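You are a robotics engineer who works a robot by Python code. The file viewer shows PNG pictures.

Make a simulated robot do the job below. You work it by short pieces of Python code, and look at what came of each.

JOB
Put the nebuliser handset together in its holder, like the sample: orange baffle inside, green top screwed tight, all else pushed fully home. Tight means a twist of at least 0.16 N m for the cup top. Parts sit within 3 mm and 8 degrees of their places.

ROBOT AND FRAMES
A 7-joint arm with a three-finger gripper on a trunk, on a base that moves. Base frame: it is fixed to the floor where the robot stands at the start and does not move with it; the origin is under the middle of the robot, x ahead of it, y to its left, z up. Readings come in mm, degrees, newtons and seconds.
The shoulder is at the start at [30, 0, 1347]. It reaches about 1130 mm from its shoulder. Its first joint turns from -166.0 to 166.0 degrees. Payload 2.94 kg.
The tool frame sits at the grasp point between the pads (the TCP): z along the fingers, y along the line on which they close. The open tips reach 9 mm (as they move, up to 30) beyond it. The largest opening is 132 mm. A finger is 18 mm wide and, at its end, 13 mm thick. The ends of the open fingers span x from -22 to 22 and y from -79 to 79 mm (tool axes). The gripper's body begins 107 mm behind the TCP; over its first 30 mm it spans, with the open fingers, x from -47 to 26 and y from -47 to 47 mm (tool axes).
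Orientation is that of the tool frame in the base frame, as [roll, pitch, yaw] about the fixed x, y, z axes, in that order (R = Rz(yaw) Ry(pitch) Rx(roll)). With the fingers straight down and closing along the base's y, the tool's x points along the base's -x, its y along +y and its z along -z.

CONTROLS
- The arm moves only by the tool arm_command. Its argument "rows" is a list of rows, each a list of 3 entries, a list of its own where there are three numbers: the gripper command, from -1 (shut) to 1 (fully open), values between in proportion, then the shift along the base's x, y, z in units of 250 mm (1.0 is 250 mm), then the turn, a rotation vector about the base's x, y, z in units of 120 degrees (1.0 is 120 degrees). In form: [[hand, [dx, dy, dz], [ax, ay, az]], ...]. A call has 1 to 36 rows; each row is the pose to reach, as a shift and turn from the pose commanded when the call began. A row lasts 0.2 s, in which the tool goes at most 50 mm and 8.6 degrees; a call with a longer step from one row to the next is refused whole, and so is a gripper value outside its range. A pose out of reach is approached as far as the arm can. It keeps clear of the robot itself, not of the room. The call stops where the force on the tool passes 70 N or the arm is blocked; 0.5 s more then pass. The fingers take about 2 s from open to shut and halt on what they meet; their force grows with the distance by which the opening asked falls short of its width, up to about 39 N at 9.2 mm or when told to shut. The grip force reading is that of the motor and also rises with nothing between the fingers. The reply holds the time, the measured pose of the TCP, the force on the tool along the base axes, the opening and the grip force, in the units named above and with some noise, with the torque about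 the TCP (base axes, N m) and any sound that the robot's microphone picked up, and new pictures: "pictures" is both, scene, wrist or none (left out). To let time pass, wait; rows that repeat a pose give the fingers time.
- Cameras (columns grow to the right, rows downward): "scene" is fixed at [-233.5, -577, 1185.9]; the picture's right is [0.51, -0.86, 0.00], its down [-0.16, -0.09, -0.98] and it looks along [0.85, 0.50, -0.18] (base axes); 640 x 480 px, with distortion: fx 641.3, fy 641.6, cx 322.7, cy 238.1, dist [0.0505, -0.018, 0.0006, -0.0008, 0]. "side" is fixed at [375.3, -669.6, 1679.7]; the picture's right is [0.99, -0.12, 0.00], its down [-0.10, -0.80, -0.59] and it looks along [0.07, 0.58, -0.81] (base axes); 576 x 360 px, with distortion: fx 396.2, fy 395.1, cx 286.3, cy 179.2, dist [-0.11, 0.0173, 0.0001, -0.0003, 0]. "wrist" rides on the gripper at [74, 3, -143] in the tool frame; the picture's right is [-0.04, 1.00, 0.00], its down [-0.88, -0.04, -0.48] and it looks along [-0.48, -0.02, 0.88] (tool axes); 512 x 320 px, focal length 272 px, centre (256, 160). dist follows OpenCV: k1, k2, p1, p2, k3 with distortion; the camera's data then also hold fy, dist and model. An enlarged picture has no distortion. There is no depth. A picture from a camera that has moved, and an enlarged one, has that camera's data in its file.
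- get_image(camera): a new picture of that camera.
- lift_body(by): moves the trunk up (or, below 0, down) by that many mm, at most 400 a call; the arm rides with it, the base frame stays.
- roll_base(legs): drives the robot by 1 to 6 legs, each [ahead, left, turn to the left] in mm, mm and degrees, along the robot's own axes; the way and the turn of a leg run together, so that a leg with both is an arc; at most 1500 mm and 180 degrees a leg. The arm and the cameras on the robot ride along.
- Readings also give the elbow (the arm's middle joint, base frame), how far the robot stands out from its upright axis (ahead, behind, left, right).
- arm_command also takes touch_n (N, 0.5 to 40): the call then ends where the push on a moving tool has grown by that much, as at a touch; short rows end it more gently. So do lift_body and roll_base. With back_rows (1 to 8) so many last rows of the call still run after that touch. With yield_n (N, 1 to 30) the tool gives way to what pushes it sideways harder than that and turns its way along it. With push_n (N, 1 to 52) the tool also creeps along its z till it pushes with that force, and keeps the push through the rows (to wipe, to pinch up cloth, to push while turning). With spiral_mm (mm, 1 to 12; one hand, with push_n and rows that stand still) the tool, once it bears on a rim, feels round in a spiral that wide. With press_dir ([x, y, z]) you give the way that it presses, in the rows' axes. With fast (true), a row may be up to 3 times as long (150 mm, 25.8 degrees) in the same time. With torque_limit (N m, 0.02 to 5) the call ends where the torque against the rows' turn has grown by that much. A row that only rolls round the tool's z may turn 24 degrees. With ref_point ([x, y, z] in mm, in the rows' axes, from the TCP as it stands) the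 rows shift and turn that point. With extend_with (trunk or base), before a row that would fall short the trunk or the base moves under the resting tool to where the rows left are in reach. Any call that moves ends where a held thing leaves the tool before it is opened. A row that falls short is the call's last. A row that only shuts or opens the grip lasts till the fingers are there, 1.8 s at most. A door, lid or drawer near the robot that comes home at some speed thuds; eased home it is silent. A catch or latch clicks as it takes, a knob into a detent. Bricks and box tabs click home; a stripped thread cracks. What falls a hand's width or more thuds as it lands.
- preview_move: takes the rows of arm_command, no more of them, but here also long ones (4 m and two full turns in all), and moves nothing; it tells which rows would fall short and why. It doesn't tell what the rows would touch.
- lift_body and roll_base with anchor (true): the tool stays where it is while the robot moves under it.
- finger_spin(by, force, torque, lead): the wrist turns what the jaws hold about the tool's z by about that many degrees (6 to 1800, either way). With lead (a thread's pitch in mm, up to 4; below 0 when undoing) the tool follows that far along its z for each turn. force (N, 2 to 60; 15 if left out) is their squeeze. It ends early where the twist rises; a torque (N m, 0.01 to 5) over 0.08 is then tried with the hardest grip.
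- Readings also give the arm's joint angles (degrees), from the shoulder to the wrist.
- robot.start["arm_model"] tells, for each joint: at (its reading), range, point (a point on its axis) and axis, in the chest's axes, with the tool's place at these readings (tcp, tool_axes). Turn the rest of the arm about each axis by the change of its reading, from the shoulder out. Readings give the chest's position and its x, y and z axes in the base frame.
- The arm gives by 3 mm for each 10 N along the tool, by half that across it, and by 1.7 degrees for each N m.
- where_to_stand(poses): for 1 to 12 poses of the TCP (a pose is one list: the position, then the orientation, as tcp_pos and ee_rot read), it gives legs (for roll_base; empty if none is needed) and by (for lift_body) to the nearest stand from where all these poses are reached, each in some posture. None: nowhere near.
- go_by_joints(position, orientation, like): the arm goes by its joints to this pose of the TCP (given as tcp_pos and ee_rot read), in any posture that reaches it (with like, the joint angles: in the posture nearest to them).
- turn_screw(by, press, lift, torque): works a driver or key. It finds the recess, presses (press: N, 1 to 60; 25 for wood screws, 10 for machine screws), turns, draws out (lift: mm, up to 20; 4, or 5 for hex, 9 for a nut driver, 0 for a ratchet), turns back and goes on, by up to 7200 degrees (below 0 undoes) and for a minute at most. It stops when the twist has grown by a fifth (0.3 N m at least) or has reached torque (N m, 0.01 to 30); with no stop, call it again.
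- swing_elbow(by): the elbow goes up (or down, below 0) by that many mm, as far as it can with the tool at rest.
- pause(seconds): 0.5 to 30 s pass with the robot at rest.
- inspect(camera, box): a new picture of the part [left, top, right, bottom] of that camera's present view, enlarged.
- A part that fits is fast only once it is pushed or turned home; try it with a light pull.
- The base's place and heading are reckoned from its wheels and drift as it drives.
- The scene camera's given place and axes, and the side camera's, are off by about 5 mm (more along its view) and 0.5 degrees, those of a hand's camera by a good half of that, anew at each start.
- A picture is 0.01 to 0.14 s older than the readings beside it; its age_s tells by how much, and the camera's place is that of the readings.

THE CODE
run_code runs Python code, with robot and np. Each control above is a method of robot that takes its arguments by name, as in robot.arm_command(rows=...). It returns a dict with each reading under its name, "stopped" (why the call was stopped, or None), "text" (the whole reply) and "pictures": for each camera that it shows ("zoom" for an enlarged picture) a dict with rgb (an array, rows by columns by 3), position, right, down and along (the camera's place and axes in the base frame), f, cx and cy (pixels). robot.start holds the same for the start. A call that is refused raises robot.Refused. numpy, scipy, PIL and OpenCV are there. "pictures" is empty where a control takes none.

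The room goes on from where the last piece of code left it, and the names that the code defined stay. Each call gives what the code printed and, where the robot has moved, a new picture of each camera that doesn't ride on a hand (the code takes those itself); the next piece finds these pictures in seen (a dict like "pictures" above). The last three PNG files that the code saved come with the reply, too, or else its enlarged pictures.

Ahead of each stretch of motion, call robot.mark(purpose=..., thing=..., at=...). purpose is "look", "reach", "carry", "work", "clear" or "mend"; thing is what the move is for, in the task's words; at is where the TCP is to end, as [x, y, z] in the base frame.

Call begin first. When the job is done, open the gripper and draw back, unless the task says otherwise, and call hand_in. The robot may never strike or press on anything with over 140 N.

Request:
begin()

```text
The code runs in /workdir/runs/start0.
time: 0.0
tcp_pos: [282.4, -443.4, 1210.2]
ee_rot: [180.0, -0.1, -180.0]
wrist_force: [0.6, 0.3, -0.8]
wrist_torque: [0.02, -0.01, 0.0]
opening: 132.0
grasp_force: 0.1
joint angles: [60.5, 7.4, 24.1, 102.7, 0.0, 45.7, -60.6]
elbow: [121.7, -158.7, 1738.0]
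trunk travel left (down, up): [-411.0, 129.0]
robot x, y, heading: [2.2, -3.3, 0.1]
stands out: [344.0, 270.0, 270.0, 532.0]
chest position: [2.5, -2.7, 1345.9]
chest axes: [[1.0, 0.0, -0.0023], [0.0, 1.0, 0.0022], [0.0023, -0.0022, 1.0]]
at 0 s; pictures: scene, side
```

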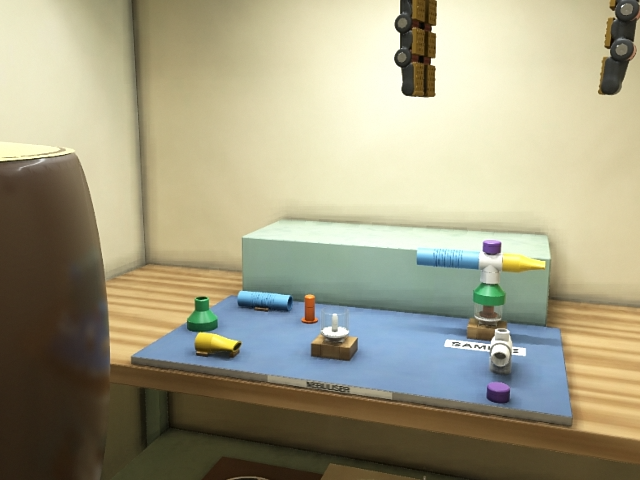

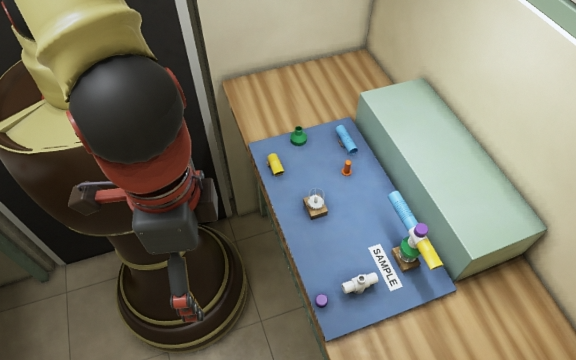

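```python
import json
print({k:(v if k not in('pictures',) else {c:{kk:vv for kk,vv in p.items() if kk!='rgb'} for c,p in v.items()}) for k,v in robot.start.items()})
from PIL import Image
def zoom(cam,box,name=None):
    r=robot.inspect(camera=cam,box=box)
    p=r['pictures']['zoom']
    if name: Image.fromarray(p['rgb']).save(name)
    return p
z1=zoom('scene',[400,225,560,345],'z1.png')
z2=zoom('scene',[170,270,370,375],'z2.png')
z3=zoom('scene',[440,315,560,410],'z3.png')
for z in (z1,z2,z3): print({k:v for k,v in z.items() if k!='rgb'}, z['rgb'].shape)
```

```text
{'stopped': None, 'text': 'time: 0.0\ntcp_pos: [282.4, -443.4, 1210.2]\nee_rot: [180.0, -0.1, -180.0]\nwrist_force: [0.6, 0.3, -0.8]\nwrist_torque: [0.02, -0.01, 0.0]\nopening: 132.0\ngrasp_force: 0.1\njoint angles: [60.5, 7.4, 24.1, 102.7, 0.0, 45.7, -60.6]\nelbow: [121.7, -158.7, 1738.0]\ntrunk travel left (down, up): [-411.0, 129.0]\nrobot x, y, heading: [2.2, -3.3, 0.1]\nstands out: [344.0, 270.0, 270.0, 532.0]\nchest position: [2.5, -2.7, 1345.9]\nchest axes: [[1.0, 0.0, -0.0023], [0.0, 1.0, 0.0022], [0.0023, -0.0022, 1.0]]', 'time': 0.0, 'tcp_pos': [282.4, -443.4, 1210.2], 'ee_rot': [180.0, -0.1, -180.0], 'wrist_force': [0.6, 0.3, -0.8], 'wrist_torque': [0.02, -0.01, 0.0], 'opening': 132.0, 'grasp_force': 0.1, 'joint angles': [60.5, 7.4, 24.1, 102.7, 0.0, 45.7, -60.6], 'elbow': [121.7, -158.7, 1738.0], 'trunk travel left (down, up)': [-411.0, 129.0], 'robot x, y, heading': [2.2, -3.3, 0.1], 'stands out': [344.0, 270.0, 270.0, 532.0], 'chest position': [2.5, -2.7, 1345.9], 'chest axes': [[1.0, 0.0, -0.0023], [0.0, 1.0, 0.0022], [0.0023, -0.0022, 1.0]], 'pictures': {'scene': {'position': array([-233.5, -577. , 1185.9]), 'right': array([ 0.5076, -0.8616,  0.    ]), 'down': array([-0.158 , -0.0931, -0.983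 ]), 'along': array([ 0.847 ,  0.499 , -0.1834]), 'f': 641.3, 'cx': 322.7, 'cy': 238.1, 'fy': 641.6, 'dist': array([ 0.0505, -0.018 ,  0.0006, -0.0008,  0.    ]), 'model': 'radial', 'age_s': 0.116}, 'wrist': {'position': array([ 207.4, -439.6, 1352.9]), 'right': array([4.400e-02, 9.991e-01, 8.000e-04]), 'down': array([ 0.8791, -0.0391,  0.475 ]), 'along': array([ 0.4746, -0.0202, -0.8799]), 'f': 271.5, 'cx': 256.0, 'cy': 160.0, 'age_s': 0.034}, 'side': {'position': array([ 375.3, -669.6, 1679.7]), 'right': array([ 0.9928, -0.1199,  0.    ]), 'down': array([-0.0969, -0.8027, -0.5885]), 'along': array([ 0.0705,  0.5842, -0.8085]), 'f': 396.2, 'cx': 286.3, 'cy': 179.2, 'fy': 395.1, 'dist': array([-1.10e-01,  1.73e-02,  1.00e-04, -3.00e-04,  0.00e+00]), 'model': 'radial', 'age_s': 0.116}}, 'arm_model': {'at': [60.53, 7.4, 24.09, 102.69, 0.04, 45.72, -60.55], 'range': [[-164.0, 164.0], [-84.0, 118.0], [-26.0, 95.0], [2.0, 147.0], [-164.0, 164.0], [-115.0, 115.0], [-172.0, 172.0]], 'point': [[27.3, 2.6, -176.9], [26.9, 3.0, 1.1], [40.6, -21.6, 223.0], [115.1, -153.7, 392.4], [176.1, -261.6, 330.5], [275.6, -437.3, 135.5], [275.8, -437.5, 65.5]], 'axis': [[0.0023, -0.0022, -1.0], [0.8706, 0.492, 0.0009], [0.8706, 0.492, 0.0009], [0.8706, 0.492, 0.0009], [0.3544, -0.6259, -0.6948], [0.8708, 0.4916, 0.0014], [0.0035, -0.0035, -1.0]], 'slides': [False, False, False, False, False, False, False], 'tcp': [276.5, -438.2, -132.5], 'tool_axes': [[-1.0, 0.0, -0.0035], [0.0, 1.0, -0.0035], [0.0035, -0.0035, -1.0]]}}
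{'position': array([-233.5, -577. , 1185.9]), 'right': array([ 0.5076, -0.8616,  0.    ]), 'down': array([-0.158 , -0.0931, -0.983 ]), 'along': array([ 0.847 ,  0.499 , -0.1834]), 'f': 2572.2, 'cx': -308.1, 'cy': 52.5, 'age_s': 0.116} (480, 640, 3)
{'position': array([-233.5, -577. , 1185.9]), 'right': array([ 0.5076, -0.8616,  0.    ]), 'down': array([-0.158 , -0.0931, -0.983 ]), 'along': array([ 0.847 ,  0.499 , -0.1834]), 'f': 2058.6, 'cx': 488.2, 'cy': -29.9, 'age_s': 0.116} (480, 640, 3)
{'position': array([-233.5, -577. , 1185.9]), 'right': array([ 0.5076, -0.8616,  0.    ]), 'down': array([-0.158 , -0.0931, -0.983 ]), 'along': array([ 0.847 ,  0.499 , -0.1834]), 'f': 3254.2, 'cx': -574.6, 'cy': -387.3, 'age_s': 0.116} (480, 640, 3)
at 0 s; pictures: z1.png, z2.png, z3.png
```

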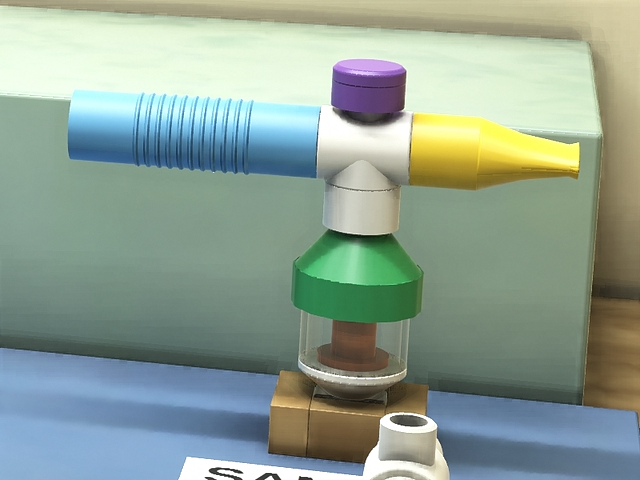

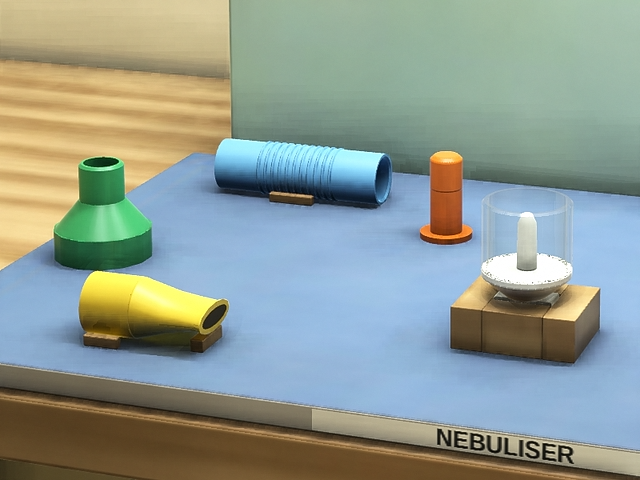

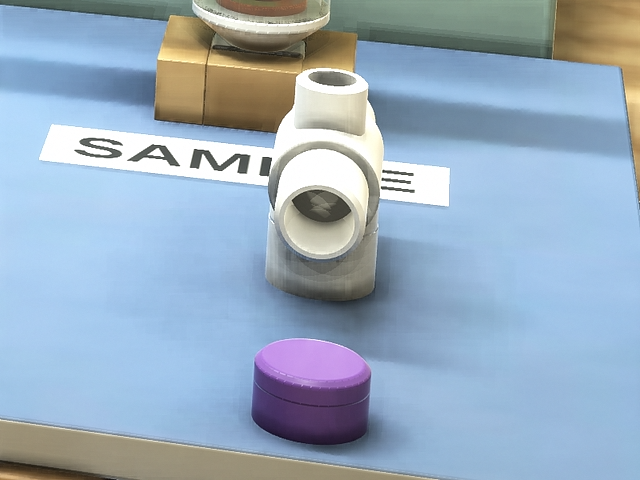

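```python
s1=zoom('side',[255,115,375,190],'s1.png')
s2=zoom('side',[305,245,409,320],'s2.png')
s3=zoom('side',[370,185,480,280],'s3.png')
for z in (s1,s2,s3): print({k:v for k,v in z.items() if k!='rgb'}, z['rgb'].shape)
```

```text
{'position': array([ 375.3, -669.6, 1679.7]), 'right': array([ 0.9928, -0.1199,  0.    ]), 'down': array([-0.0969, -0.8027, -0.5885]), 'along': array([ 0.0705,  0.5842, -0.8085]), 'f': 1873.0, 'cx': 150.5, 'cy': 306.7, 'age_s': 0.116} (358, 576, 3)
{'position': array([ 375.3, -669.6, 1679.7]), 'right': array([ 0.9928, -0.1199,  0.    ]), 'down': array([-0.0969, -0.8027, -0.5885]), 'along': array([ 0.0705,  0.5842, -0.8085]), 'f': 1807.0, 'cx': -41.9, 'cy': -302.3, 'age_s': 0.116} (358, 576, 3)
{'position': array([ 375.3, -669.6, 1679.7]), 'right': array([ 0.9928, -0.1199,  0.    ]), 'down': array([-0.0969, -0.8027, -0.5885]), 'along': array([ 0.0705,  0.5842, -0.8085]), 'f': 1436.2, 'cx': -228.2, 'cy': -21.1, 'age_s': 0.116} (358, 576, 3)
at 0 s; pictures: s1.png, s2.png, s3.png
```

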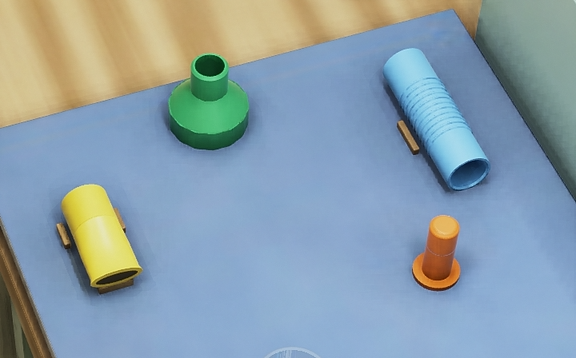

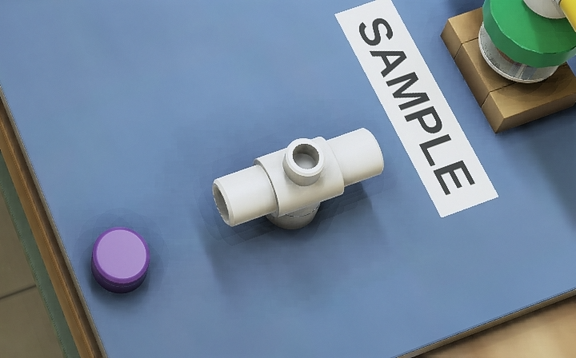

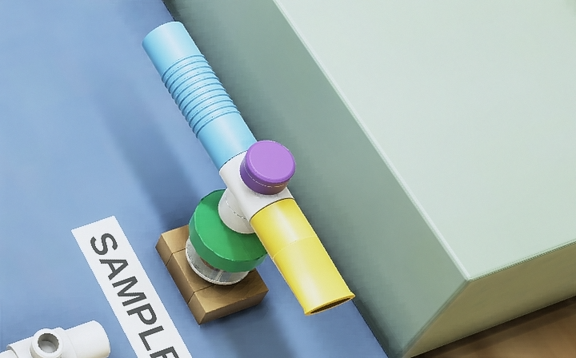

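```python
w0=robot.get_image(camera='wrist')['pictures']['wrist']
Image.fromarray(w0['rgb']).resize((1024,640),Image.LANCZOS).save('w0.png')
print({k:v for k,v in w0.items() if k!='rgb'})
s4=zoom('side',[280,175,360,225],'s4.png')
z4=zoom('scene',[285,285,385,365],'z4.png')
```

```text
{'position': array([ 207.4, -439.6, 1352.9]), 'right': array([4.400e-02, 9.991e-01, 8.000e-04]), 'down': array([ 0.8791, -0.0391,  0.475 ]), 'along': array([ 0.4746, -0.0202, -0.8799]), 'f': 271.5, 'cx': 256.0, 'cy': 160.0, 'age_s': 0.034}
at 0 s; pictures: w0.png, s4.png, z4.png
```

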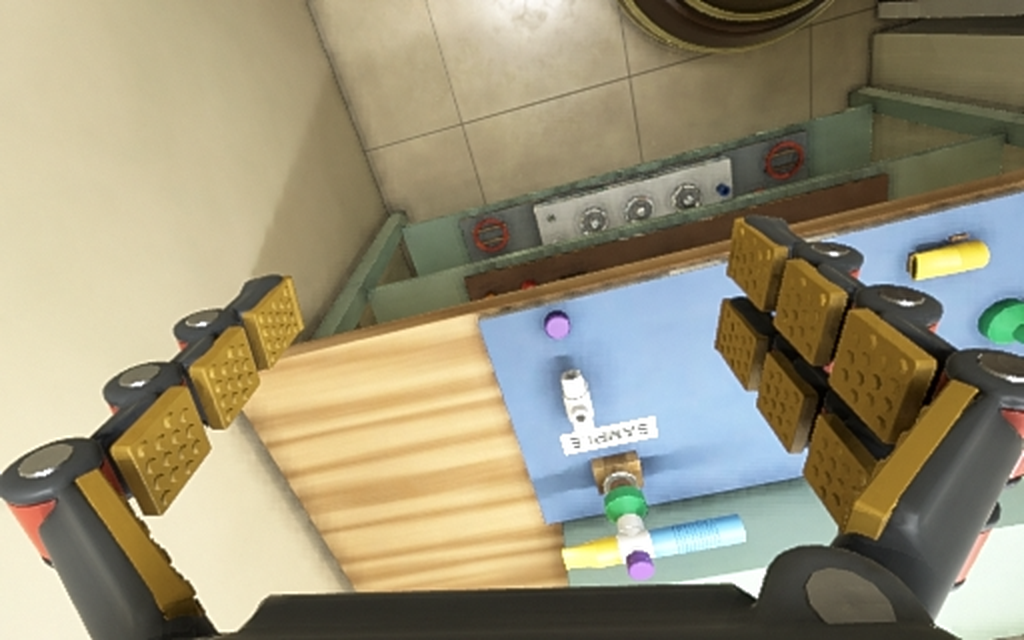

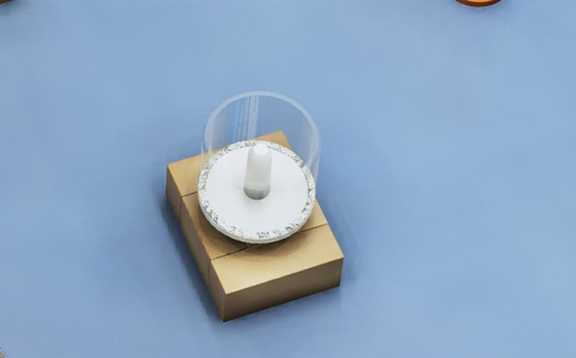

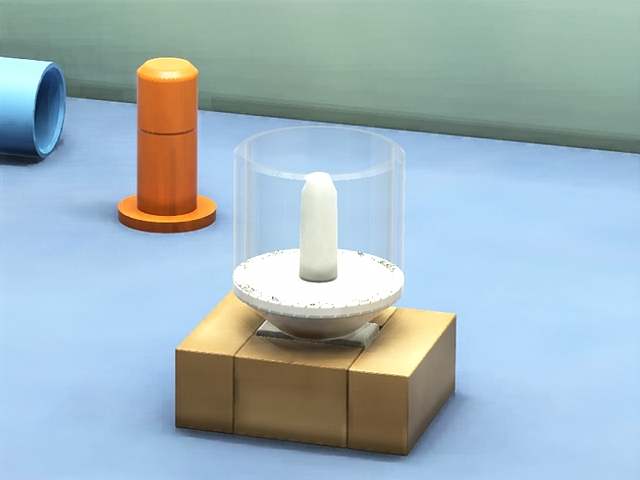

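```python
import cv2
from scipy.optimize import least_squares
from scipy.spatial.transform import Rotation as Rot
np.set_printoptions(precision=2,suppress=True,linewidth=160)
def camR(p): return np.array([p['right'],p['down'],p['along']],float)
def ray(p,u,v):
    if 'dist' in p and p.get('dist') is not None:
        K=np.array([[p['f'],0,p['cx']],[0,p.get('fy',p['f']),p['cy']],[0,0,1.]])
        x,y=cv2.undistortPoints(np.array([[[u,v]]],float),K,np.array(p['dist'],float))[0,0]
    else:
        x,y=(u-p['cx'])/p['f'],(v-p['cy'])/p['f']
    d=camR(p).T@np.array([x,y,1.]); return np.array(p['position'],float),d/np.linalg.norm(d)
def proj(p,X):
    X=np.atleast_2d(np.array(X,float)); c=(X-p['position'])@camR(p).T
    x,y=c[:,0]/c[:,2],c[:,1]/c[:,2]
    if 'dist' in p and p.get('dist') is not None:
        k1,k2,p1,p2,k3=p['dist']; r2=x*x+y*y; s=1+k1*r2+k2*r2*r2+k3*r2**3
        x,y=x*s+2*p1*x*y+p2*(r2+2*x*x), y*s+p1*(r2+2*y*y)+2*p2*x*y
    return np.stack([p['f']*x+p['cx'],p.get('fy',p['f'])*y+p['cy']],1)
def tri(obs):
    A=np.zeros((3,3));b=np.zeros(3);rs=[ray(*o) for o in obs]
    for o,d in rs:
        M=np.eye(3)-np.outer(d,d);A+=M;b+=M@o
    X=np.linalg.solve(A,b)
    return X,[round(float(np.linalg.norm(np.cross(X-o,d))),1) for o,d in rs]
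def onz(p,u,v,z):
    o,d=ray(p,u,v); return o+d*(z-o[2])/d[2]
print('baffle top',tri([(z4,168,64),(s1,445,224)]))
print('nozzle top',tri([(z4,319,176),(s4,260,149)]))
print('cup rim',tri([(z4,320,152),(s4,263,137)]))
print('green top',tri([(z2,101,162),(s1,209,67)]))
print('purple top',tri([(z3,312,359),(s2,121,253),(w0,278,162)]))
print('T top',tri([(z3,331,78),(s2,305,157),(w0,289.5,208.5)]))
print('sample purple top',tri([(z1,369,67),(s3,268,163),(w0,320.5,284)]))
print('blue open end',tri([(z2,384,179),(s1,468,174)]))
print('yellow tip',tri([(z2,215,316),(s1,117,277)]))
print('holder corner',tri([(z4,409,376),(s4,224,293)]),tri([(z4,408,454),(s4,223,321)]),tri([(z4,456,314),(s4,343,257)]),tri([(z4,176,349),(s4,167,164)]))
```

```text
baffle top (array([602.04, -67.99, 907.16]), [7.1, 7.1])
nozzle top (array([ 502.95, -168.77,  919.69]), [6.5, 6.5])
cup rim (array([ 503.8 , -168.22,  925.2 ]), [6.2, 6.2])
green top (array([492.11,  56.71, 911.38]), [8.3, 8.3])
purple top (array([ 476.07, -402.27,  877.6 ]), [7.3, 5.4, 6.7])
T top (array([ 560.4 , -382.35,  917.34]), [7.8, 4.3, 5.3])
sample purple top (array([ 677.84, -331.1 , 1006.42]), [7.7, 4.5, 5.3])
blue open end (array([630.59, -12.39, 879.01]), [7.5, 7.5])
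yellow tip (array([427.58, -59.71, 877.19]), [7.1, 7.1])
holder corner (array([ 488.37, -199.78,  882.71]), [6.1, 6.1]) (array([ 489.  , -199.51,  864.15]), [6.3, 6.3]) (array([ 529.66, -190.44,  882.75]), [6.5, 6.5]) (array([ 476.83, -146.7 ,  882.47]), [6.6, 6.6])
at 0 s; pictures: none, as the robot has not moved
```

```python
import time
SIZE={'scene':(640,480),'side':(576,360),'wrist':(512,320)}
def mosaic(cam,box,k=6):
    W,H=SIZE[cam]; tw,th=W/k,H/k
    l,t,r,b=box
    nx=max(1,int(np.ceil((r-l-tw)/(tw*0.8)))+1); ny=max(1,int(np.ceil((b-t-th)/(th*0.8)))+1)
    tiles=[]
    for y in np.linspace(t,max(t,b-th),ny):
        for x in np.linspace(l,max(l,r-tw),nx):
            x=min(x,W-tw);y=min(y,H-th)
            tiles.append(robot.inspect(camera=cam,box=[int(round(x)),int(round(y)),int(round(x+tw)),int(round(y+th))])['pictures']['zoom'])
    f=float(np.median([q['f'] for q in tiles]))
    xs=[];ys=[]
    for q in tiles:
        h,w=q['rgb'].shape[:2]
        xs+=[-q['cx']/q['f'],(w-1-q['cx'])/q['f']];ys+=[-q['cy']/q['f'],(h-1-q['cy'])/q['f']]
    cx,cy=-min(xs)*f,-min(ys)*f; Wm,Hm=int((max(xs)-min(xs))*f),int((max(ys)-min(ys))*f)
    acc=np.zeros((Hm,Wm,3),np.float32);wt=np.zeros((Hm,Wm),np.float32)
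    for q in tiles:
        h,w=q['rgb'].shape[:2]; s=f/q['f']
        M=np.array([[s,0,cx-s*q['cx']],[0,s,cy-s*q['cy']]])
        wy=np.minimum(np.arange(h)+1,h-np.arange(h));wx=np.minimum(np.arange(w)+1,w-np.arange(w))
        ww=(np.minimum.outer(wy,wx).astype(np.float32))**2
        a=cv2.warpAffine(q['rgb'].astype(np.float32),M,(Wm,Hm),flags=cv2.INTER_LINEAR,borderMode=cv2.BORDER_REPLICATE); w2=cv2.warpAffine(ww,M,(Wm,Hm))
        acc+=a*w2[...,None];wt+=w2
    m={kk:np.mean([q[kk] for q in tiles],0) for kk in('position','right','down','along')}
    m.update(f=f,cx=cx,cy=cy,rgb=np.clip(acc/np.maximum(wt,1e-6)[...,None],0,255).astype(np.uint8),cam=cam)
    m['spread']=np.std([q['position'] for q in tiles],0)
    return m
t0=time.time()
MS=mosaic('scene',[120,210,590,430]);print(time.time()-t0,MS['rgb'].shape,MS['f'])
MD=mosaic('side',[240,100,470,350]);print(time.time()-t0,MD['rgb'].shape,MD['f'])
MW0=mosaic('wrist',[100,90,512,320],k=4);print(time.time()-t0,MW0['rgb'].shape,MW0['f'],MW0['spread'])
Image.fromarray(MS['rgb']).save('ms.png');Image.fromarray(MD['rgb']).save('md.png');Image.fromarray(MW0['rgb']).save('mw0.png')
```

```text
24.643266916275024 (1318, 2808, 3) 3854.3
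36.004900217056274 (1501, 1396, 3) 2277.2
45.41117715835571 (919, 1647, 3) 1086.1 [0. 0. 0.]
at 0 s; pictures: md.png, mw0.png
```

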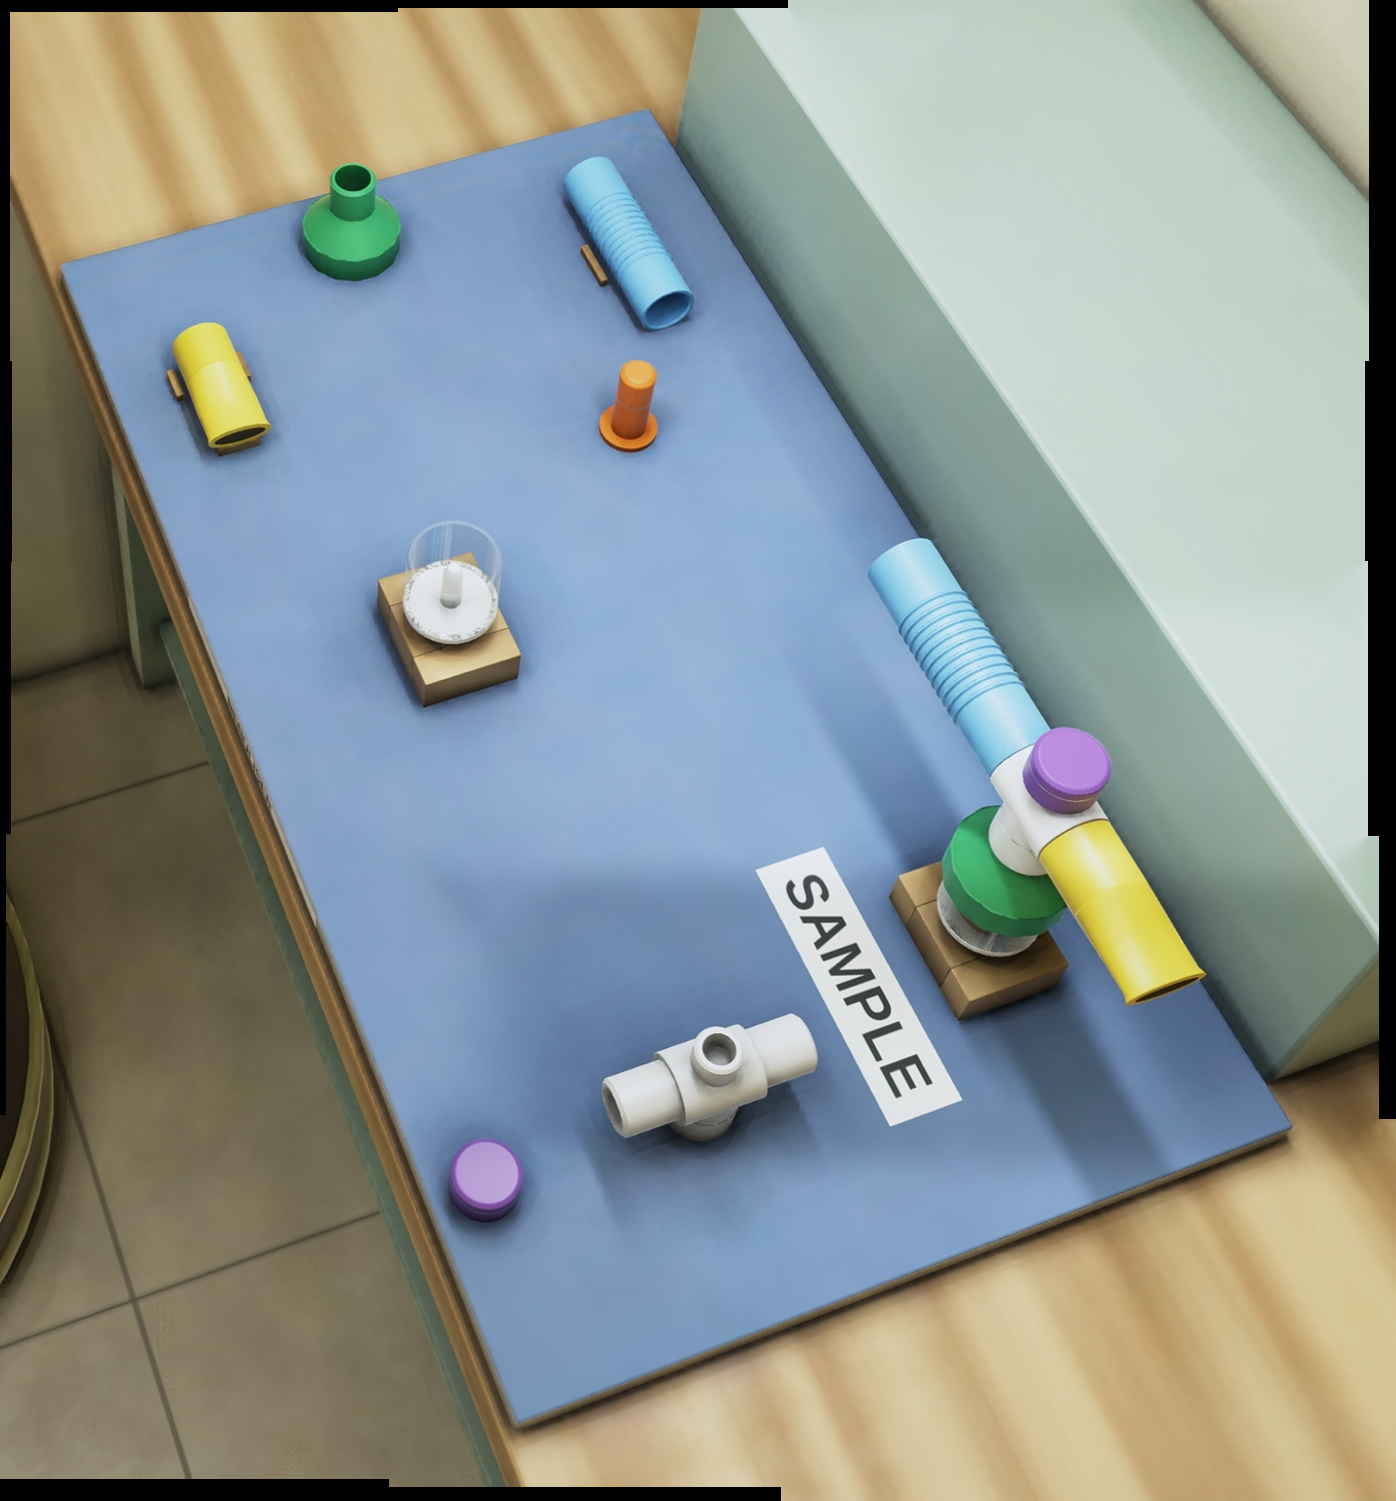

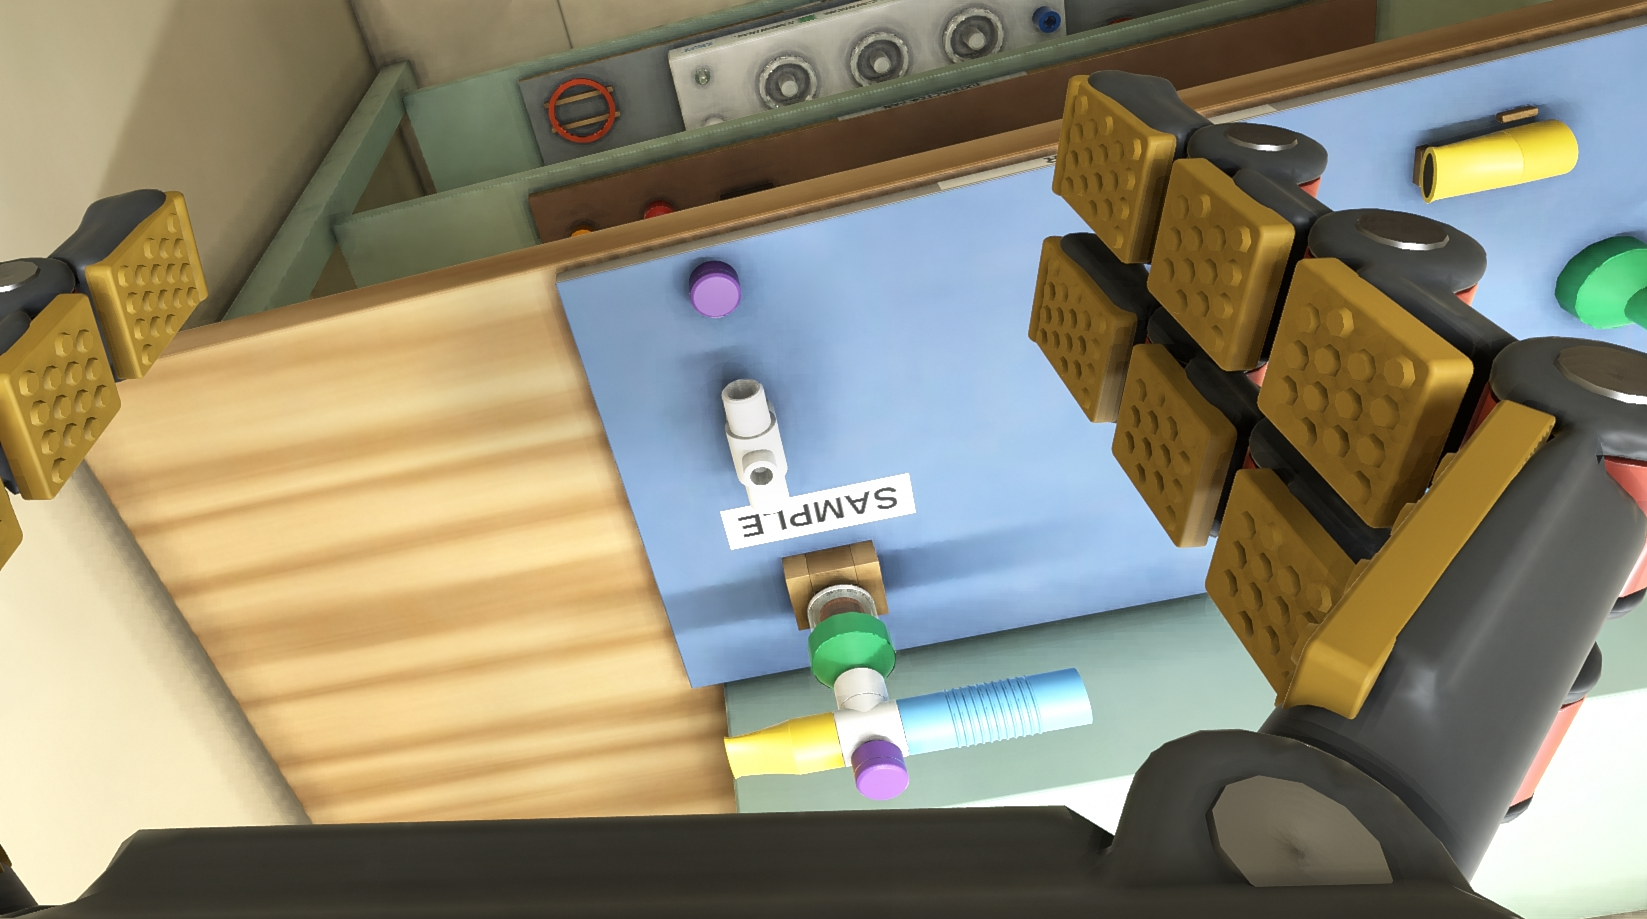

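```python
Image.fromarray(MS['rgb'][400:1200,0:1500]).save('msl.png')
Image.fromarray(MS['rgb'][100:1318,1600:2808]).save('msr.png')
FS0=mosaic('scene',[380,0,640,110],k=4)
Image.fromarray(FS0['rgb']).save('fs0.png')
```

```text
at 0 s; pictures: msl.png, msr.png, fs0.png
```

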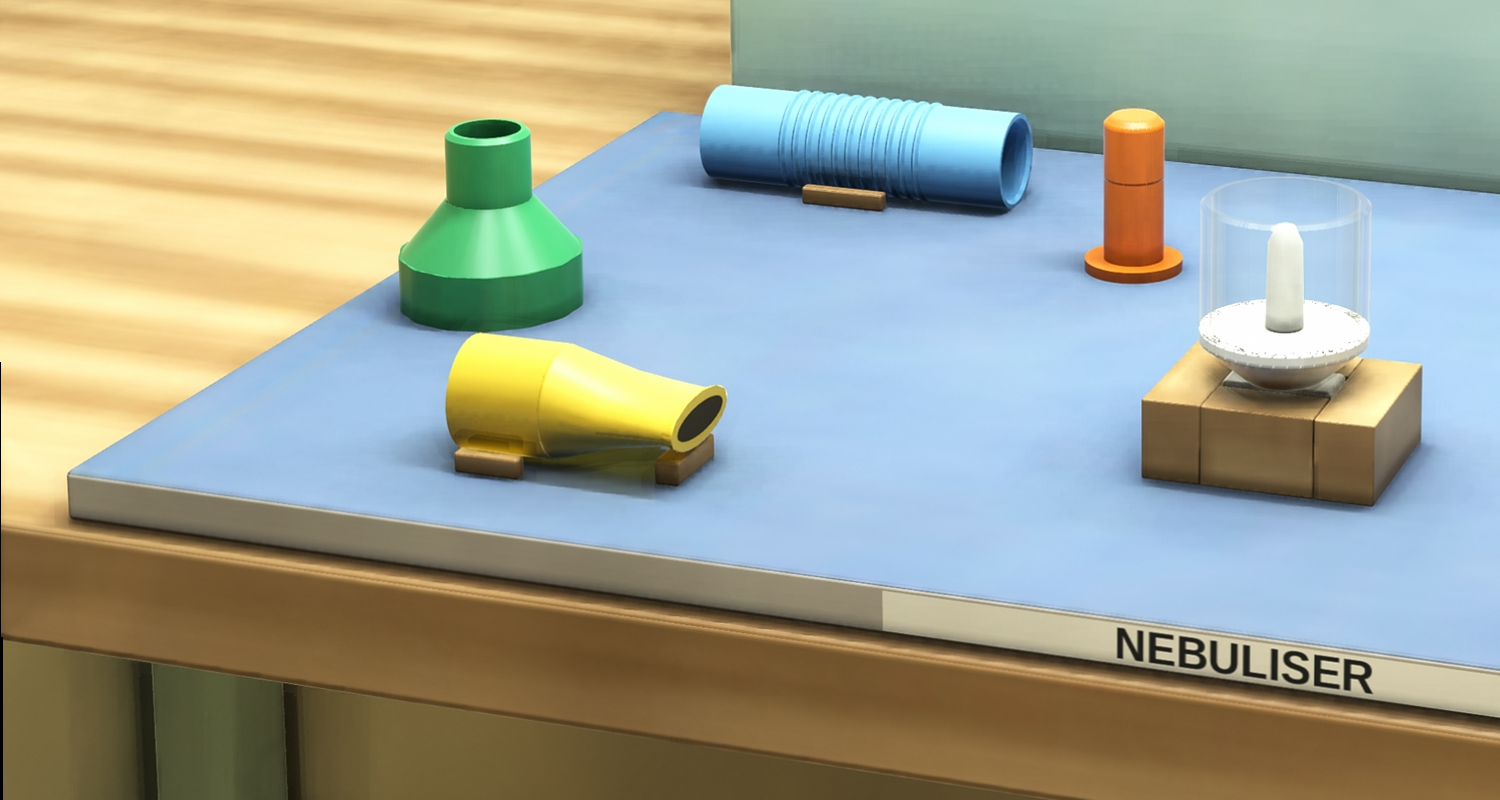

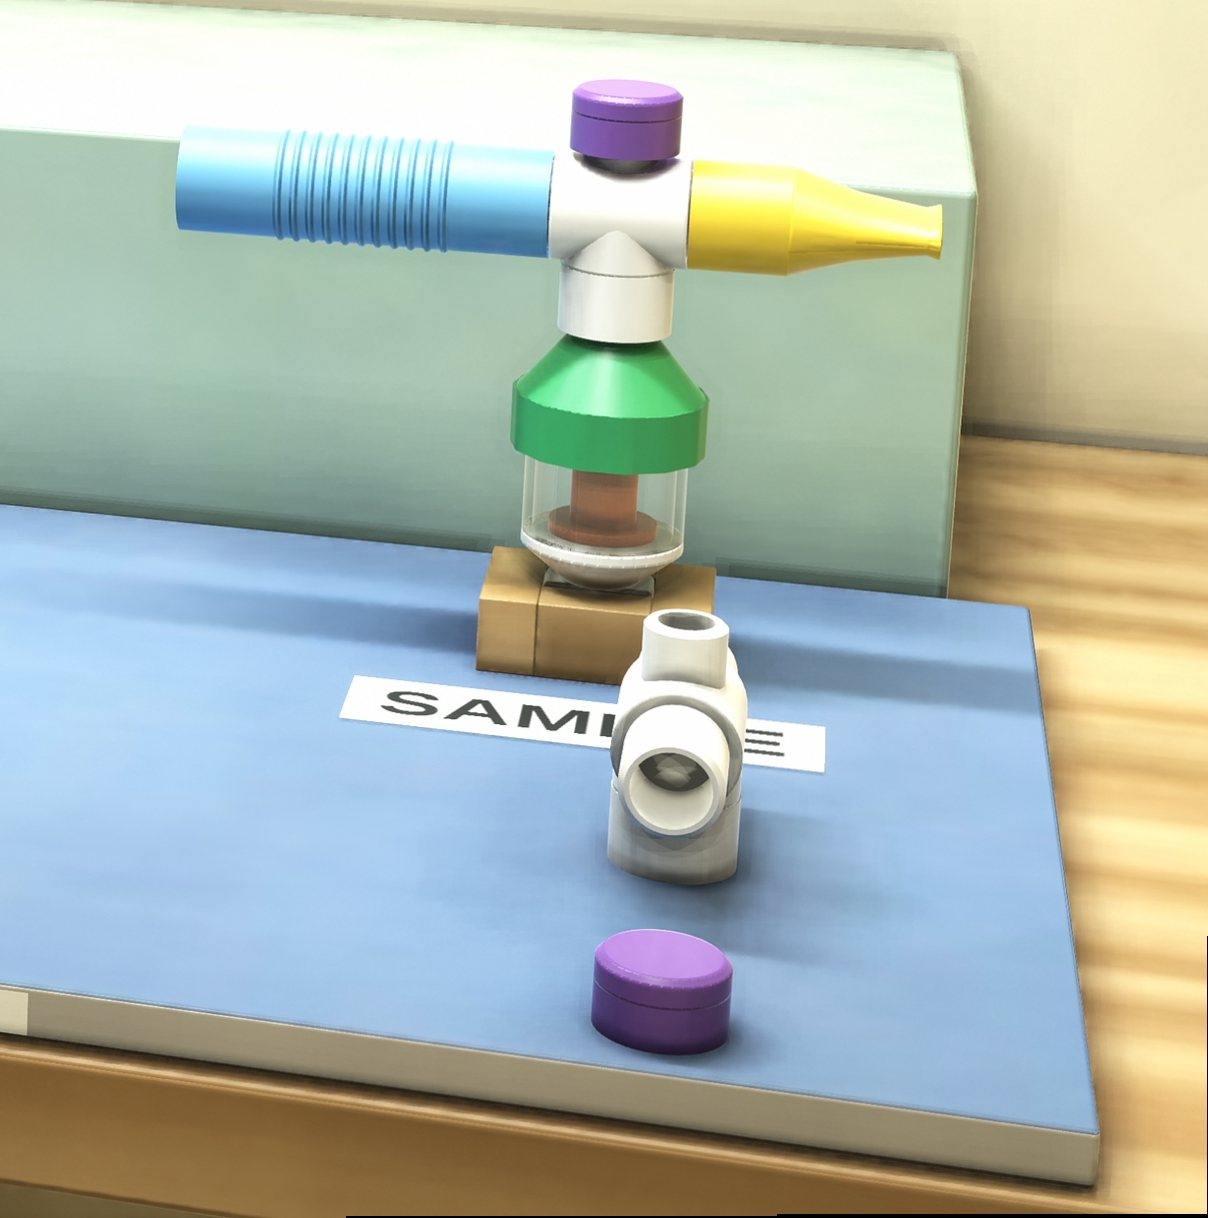

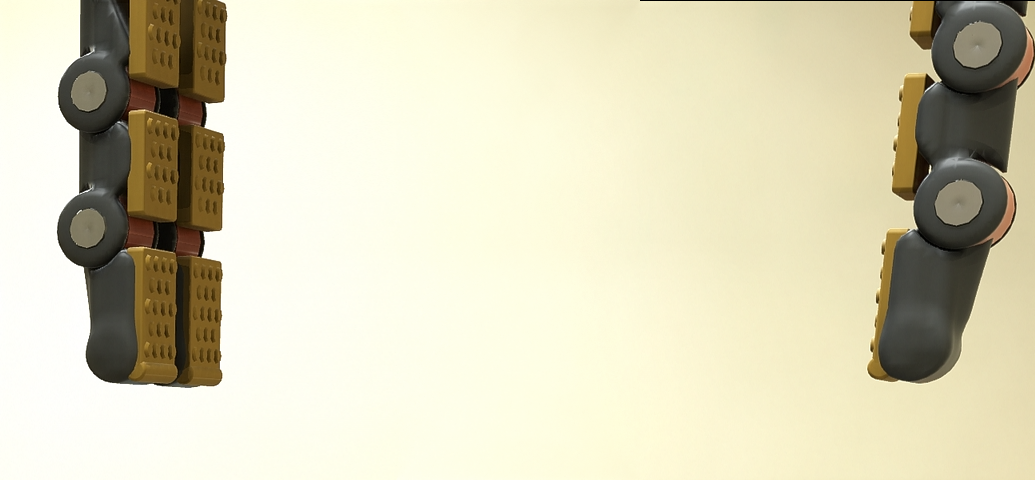

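```python
def Rpsi(psi): return Rot.from_euler('z',psi,degrees=True)*Rot.from_matrix(np.diag([-1.,1,-1]))
def Rmeas(r): return Rot.from_euler('xyz',r['ee_rot'],degrees=True)
def g_of(mm): return float(np.clip(mm/66.-1,-1,1))
S={'p':np.array(robot.start['tcp_pos'],float),'R':Rpsi(0),'g':1.0,'last':robot.start}
def brief(r):
    keys=['time','tcp_pos','ee_rot','wrist_force','wrist_torque','opening','grasp_force','stopped']
    print({k:r.get(k) for k in keys})
def mkrows(pts,Rs,gs):
    return [[float(g),[float(x) for x in (np.array(p)-S['p'])/250.],[float(x) for x in np.degrees((R*S['R'].inv()).as_rotvec())/120.]] for p,R,g in zip(pts,Rs,gs)]
def path(way,R=None,g=None,vmax=40.,wmax=7.5,n=None,gspan=(0,1),rspan=(0,1),round_mm=25.):
    P=[S['p']]+[np.array(w,float) for w in way]
    # polyline with rounded corners
    Q=[P[0]]
    for i in range(1,len(P)-1):
        a,b,c=P[i-1],P[i],P[i+1]
        la,lc=np.linalg.norm(a-b),np.linalg.norm(c-b)
        ra=min(round_mm,la*0.5);rc=min(round_mm,lc*0.5)
        p0=b+(a-b)/la*ra;p2=b+(c-b)/lc*rc
        for t in np.linspace(0,1,12): Q.append((1-t)**2*p0+2*t*(1-t)*b+t*t*p2)
    Q.append(P[-1]);Q=np.array(Q)
    s=np.r_[0,np.cumsum(np.linalg.norm(np.diff(Q,axis=0),axis=1))];L=s[-1]
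    R=S['R'] if R is None else R; g=S['g'] if g is None else g
    rv=(R*S['R'].inv()).as_rotvec();ang=np.degrees(np.linalg.norm(rv))
    if n is None: n=int(np.ceil(max(1.5*L/vmax,1.5*ang/wmax/(rspan[1]-rspan[0]),2)))
    n=min(n,36)
    ts=np.arange(1,n+1)/n;sm=lambda t:3*t*t-2*t**3
    pts=[np.array([np.interp(sm(t)*L,s,Q[:,k]) for k in range(3)]) if L>1e-6 else P[-1] for t in ts]
    fr=lambda t,sp:float(np.clip((t-sp[0])/(sp[1]-sp[0]),0,1))
    Rs=[Rot.from_rotvec(rv*sm(fr(t,rspan)))*S['R'] for t in ts]
    gs=[S['g']+(g-S['g'])*fr(t,gspan) for t in ts]
    return pts,Rs,gs
def run(pts,Rs,gs,**kw):
    r=robot.arm_command(rows=mkrows(pts,Rs,gs),**kw)
    S['g']=gs[-1];S['last']=r
    if r['stopped'] is None and not any(k in kw for k in('push_n','yield_n')):
        S['p']=np.array(pts[-1],float);S['R']=Rs[-1]
    else:
        S['p']=np.array(r['tcp_pos'],float);S['R']=Rmeas(r)
    brief(r);return r
def go(way,R=None,g=None,kw={},**k): return run(*path(way,R,g,**k),**kw)
def tag(m):
    r=S['last'];m['tcp']=np.array(r['tcp_pos'],float);m['Rt']=Rmeas(r);m['opening']=r['opening'];m['cmd']=S['p'].copy();return m
tag(MW0);tag(FS0)
def save(m,name,box=None,scale=1):
    a=m['rgb'] if box is None else m['rgb'][box[1]:box[3],box[0]:box[2]]
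    im=Image.fromarray(a)
    if scale!=1: im=im.resize((int(im.width*scale),int(im.height*scale)),Image.LANCZOS)
    im.save(name)
robot.mark(purpose='reach',thing='orange baffle',at=[602,-68,930])
r=go([[470,-225,1105]],Rpsi(8),g_of(44),gspan=(0,0.8))
print(r['text'])
MW1=tag(mosaic('wrist',[0,20,512,300],k=3));save(MW1,'mw1.png')
```

```text
{'time': 3.7, 'tcp_pos': [468.8, -223.8, 1106.4], 'ee_rot': [179.9, -0.1, -172.4], 'wrist_force': [0.3, 0.2, 0.4], 'wrist_torque': [0.03, -0.01, 0.0], 'opening': 43.4, 'grasp_force': 0.1, 'stopped': None}
time: 3.7
tcp_pos: [468.8, -223.8, 1106.4]
ee_rot: [179.9, -0.1, -172.4]
wrist_force: [0.3, 0.2, 0.4]
wrist_torque: [0.03, -0.01, 0.0]
opening: 43.4
grasp_force: 0.1
joint angles: [27.3, 11.9, 30.8, 104.3, 0.3, 32.9, -35.2]
elbow: [231.4, -107.1, 1700.1]
joints allow a turn about the tool's z of: [200.0, -130.0]
trunk travel left (down, up): [-411.0, 129.0]
robot x, y, heading: [2.2, -3.3, 0.1]
stands out: [534.0, 270.0, 270.0, 285.0]
chest position: [5.6, -1.4, 1346.6]
chest axes: [[1.0, 0.0, -0.0037], [0.0, 1.0, 0.0008], [0.0037, -0.0008, 1.0]]
at 4 s; pictures: scene, side, mw1.png
```

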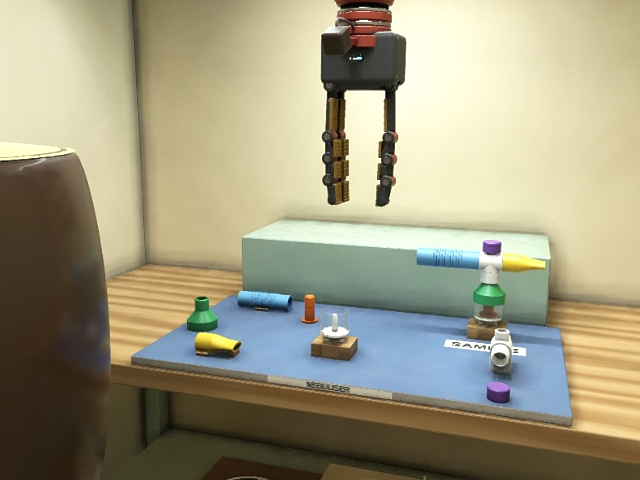

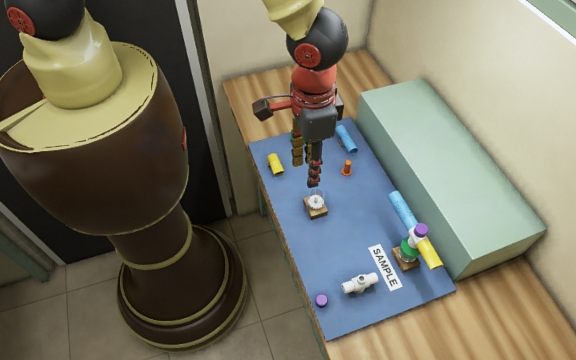

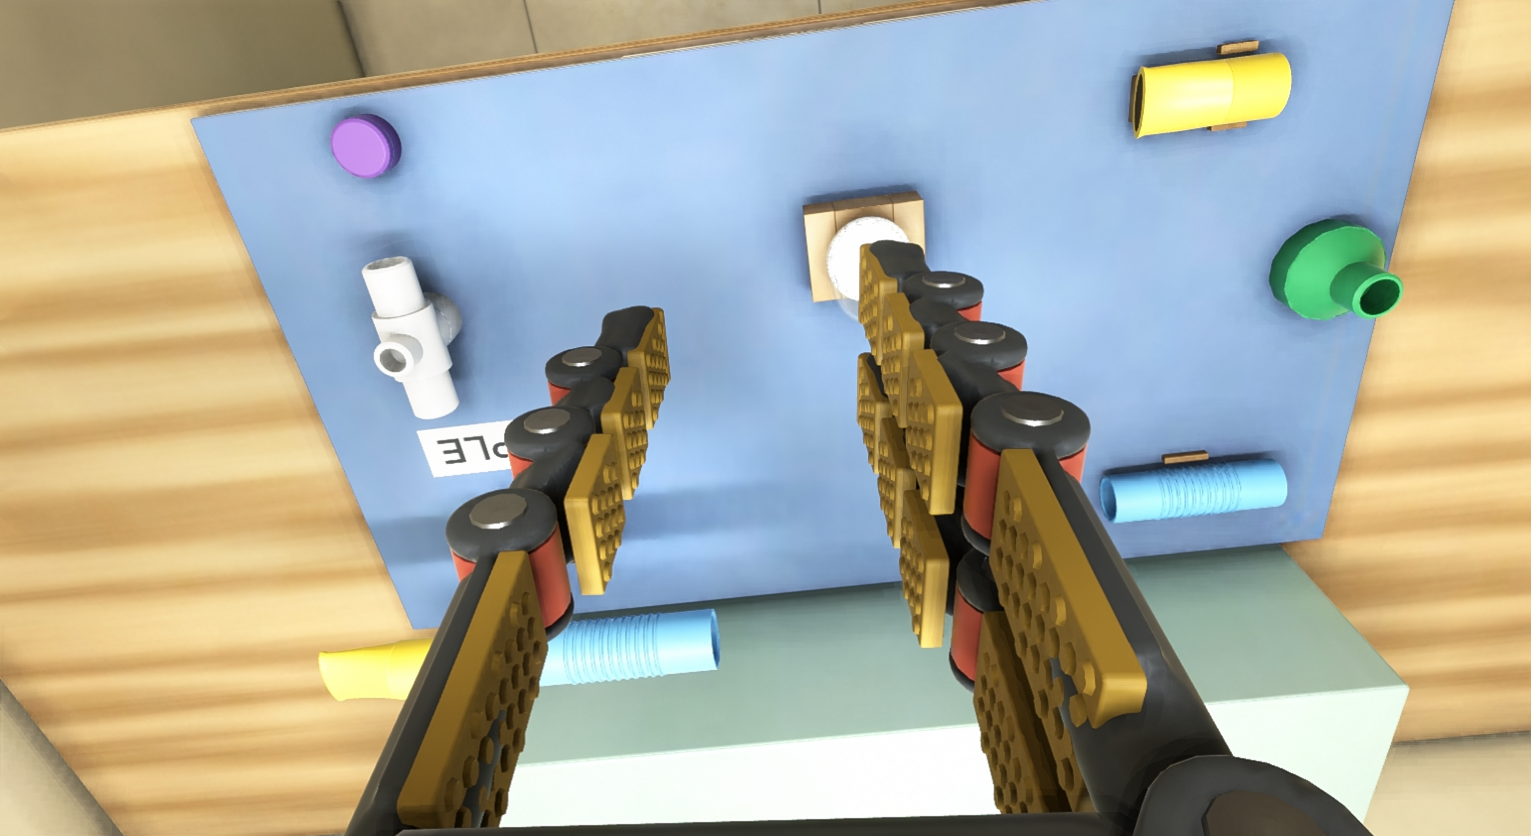

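```python
FS1=tag(mosaic('scene',[308,120,414,215]));save(FS1,'fs1.png',scale=1.5)
FD1=tag(mosaic('side',[265,120,361,195]));save(FD1,'fd1.png',scale=1.5)
print(MW1['position'],MW1['spread'])
for m in (MW0,MW1):
    Rt=m['Rt'].as_matrix();print(Rt.T@(m['position']-m['tcp']),np.round(camR(m)@Rt,4).tolist())
print(robot.get_image(camera='wrist').keys())
```

```text
[ 394.4 -231.  1250.2] [0. 0. 0.]
[  75.25    3.8  -142.57] [[-0.044, 0.9991, -0.0009], [-0.8783, -0.0391, -0.4765], [-0.4761, -0.0202, 0.8791]]
[  74.95    2.95 -143.66] [[-0.0417, 0.9992, -0.0002], [-0.8787, -0.0368, -0.4759], [-0.4755, -0.0198, 0.8795]]
dict_keys(['stopped', 'text', 'taken', 'pictures'])
at 4 s; pictures: fs1.png, fd1.png
```

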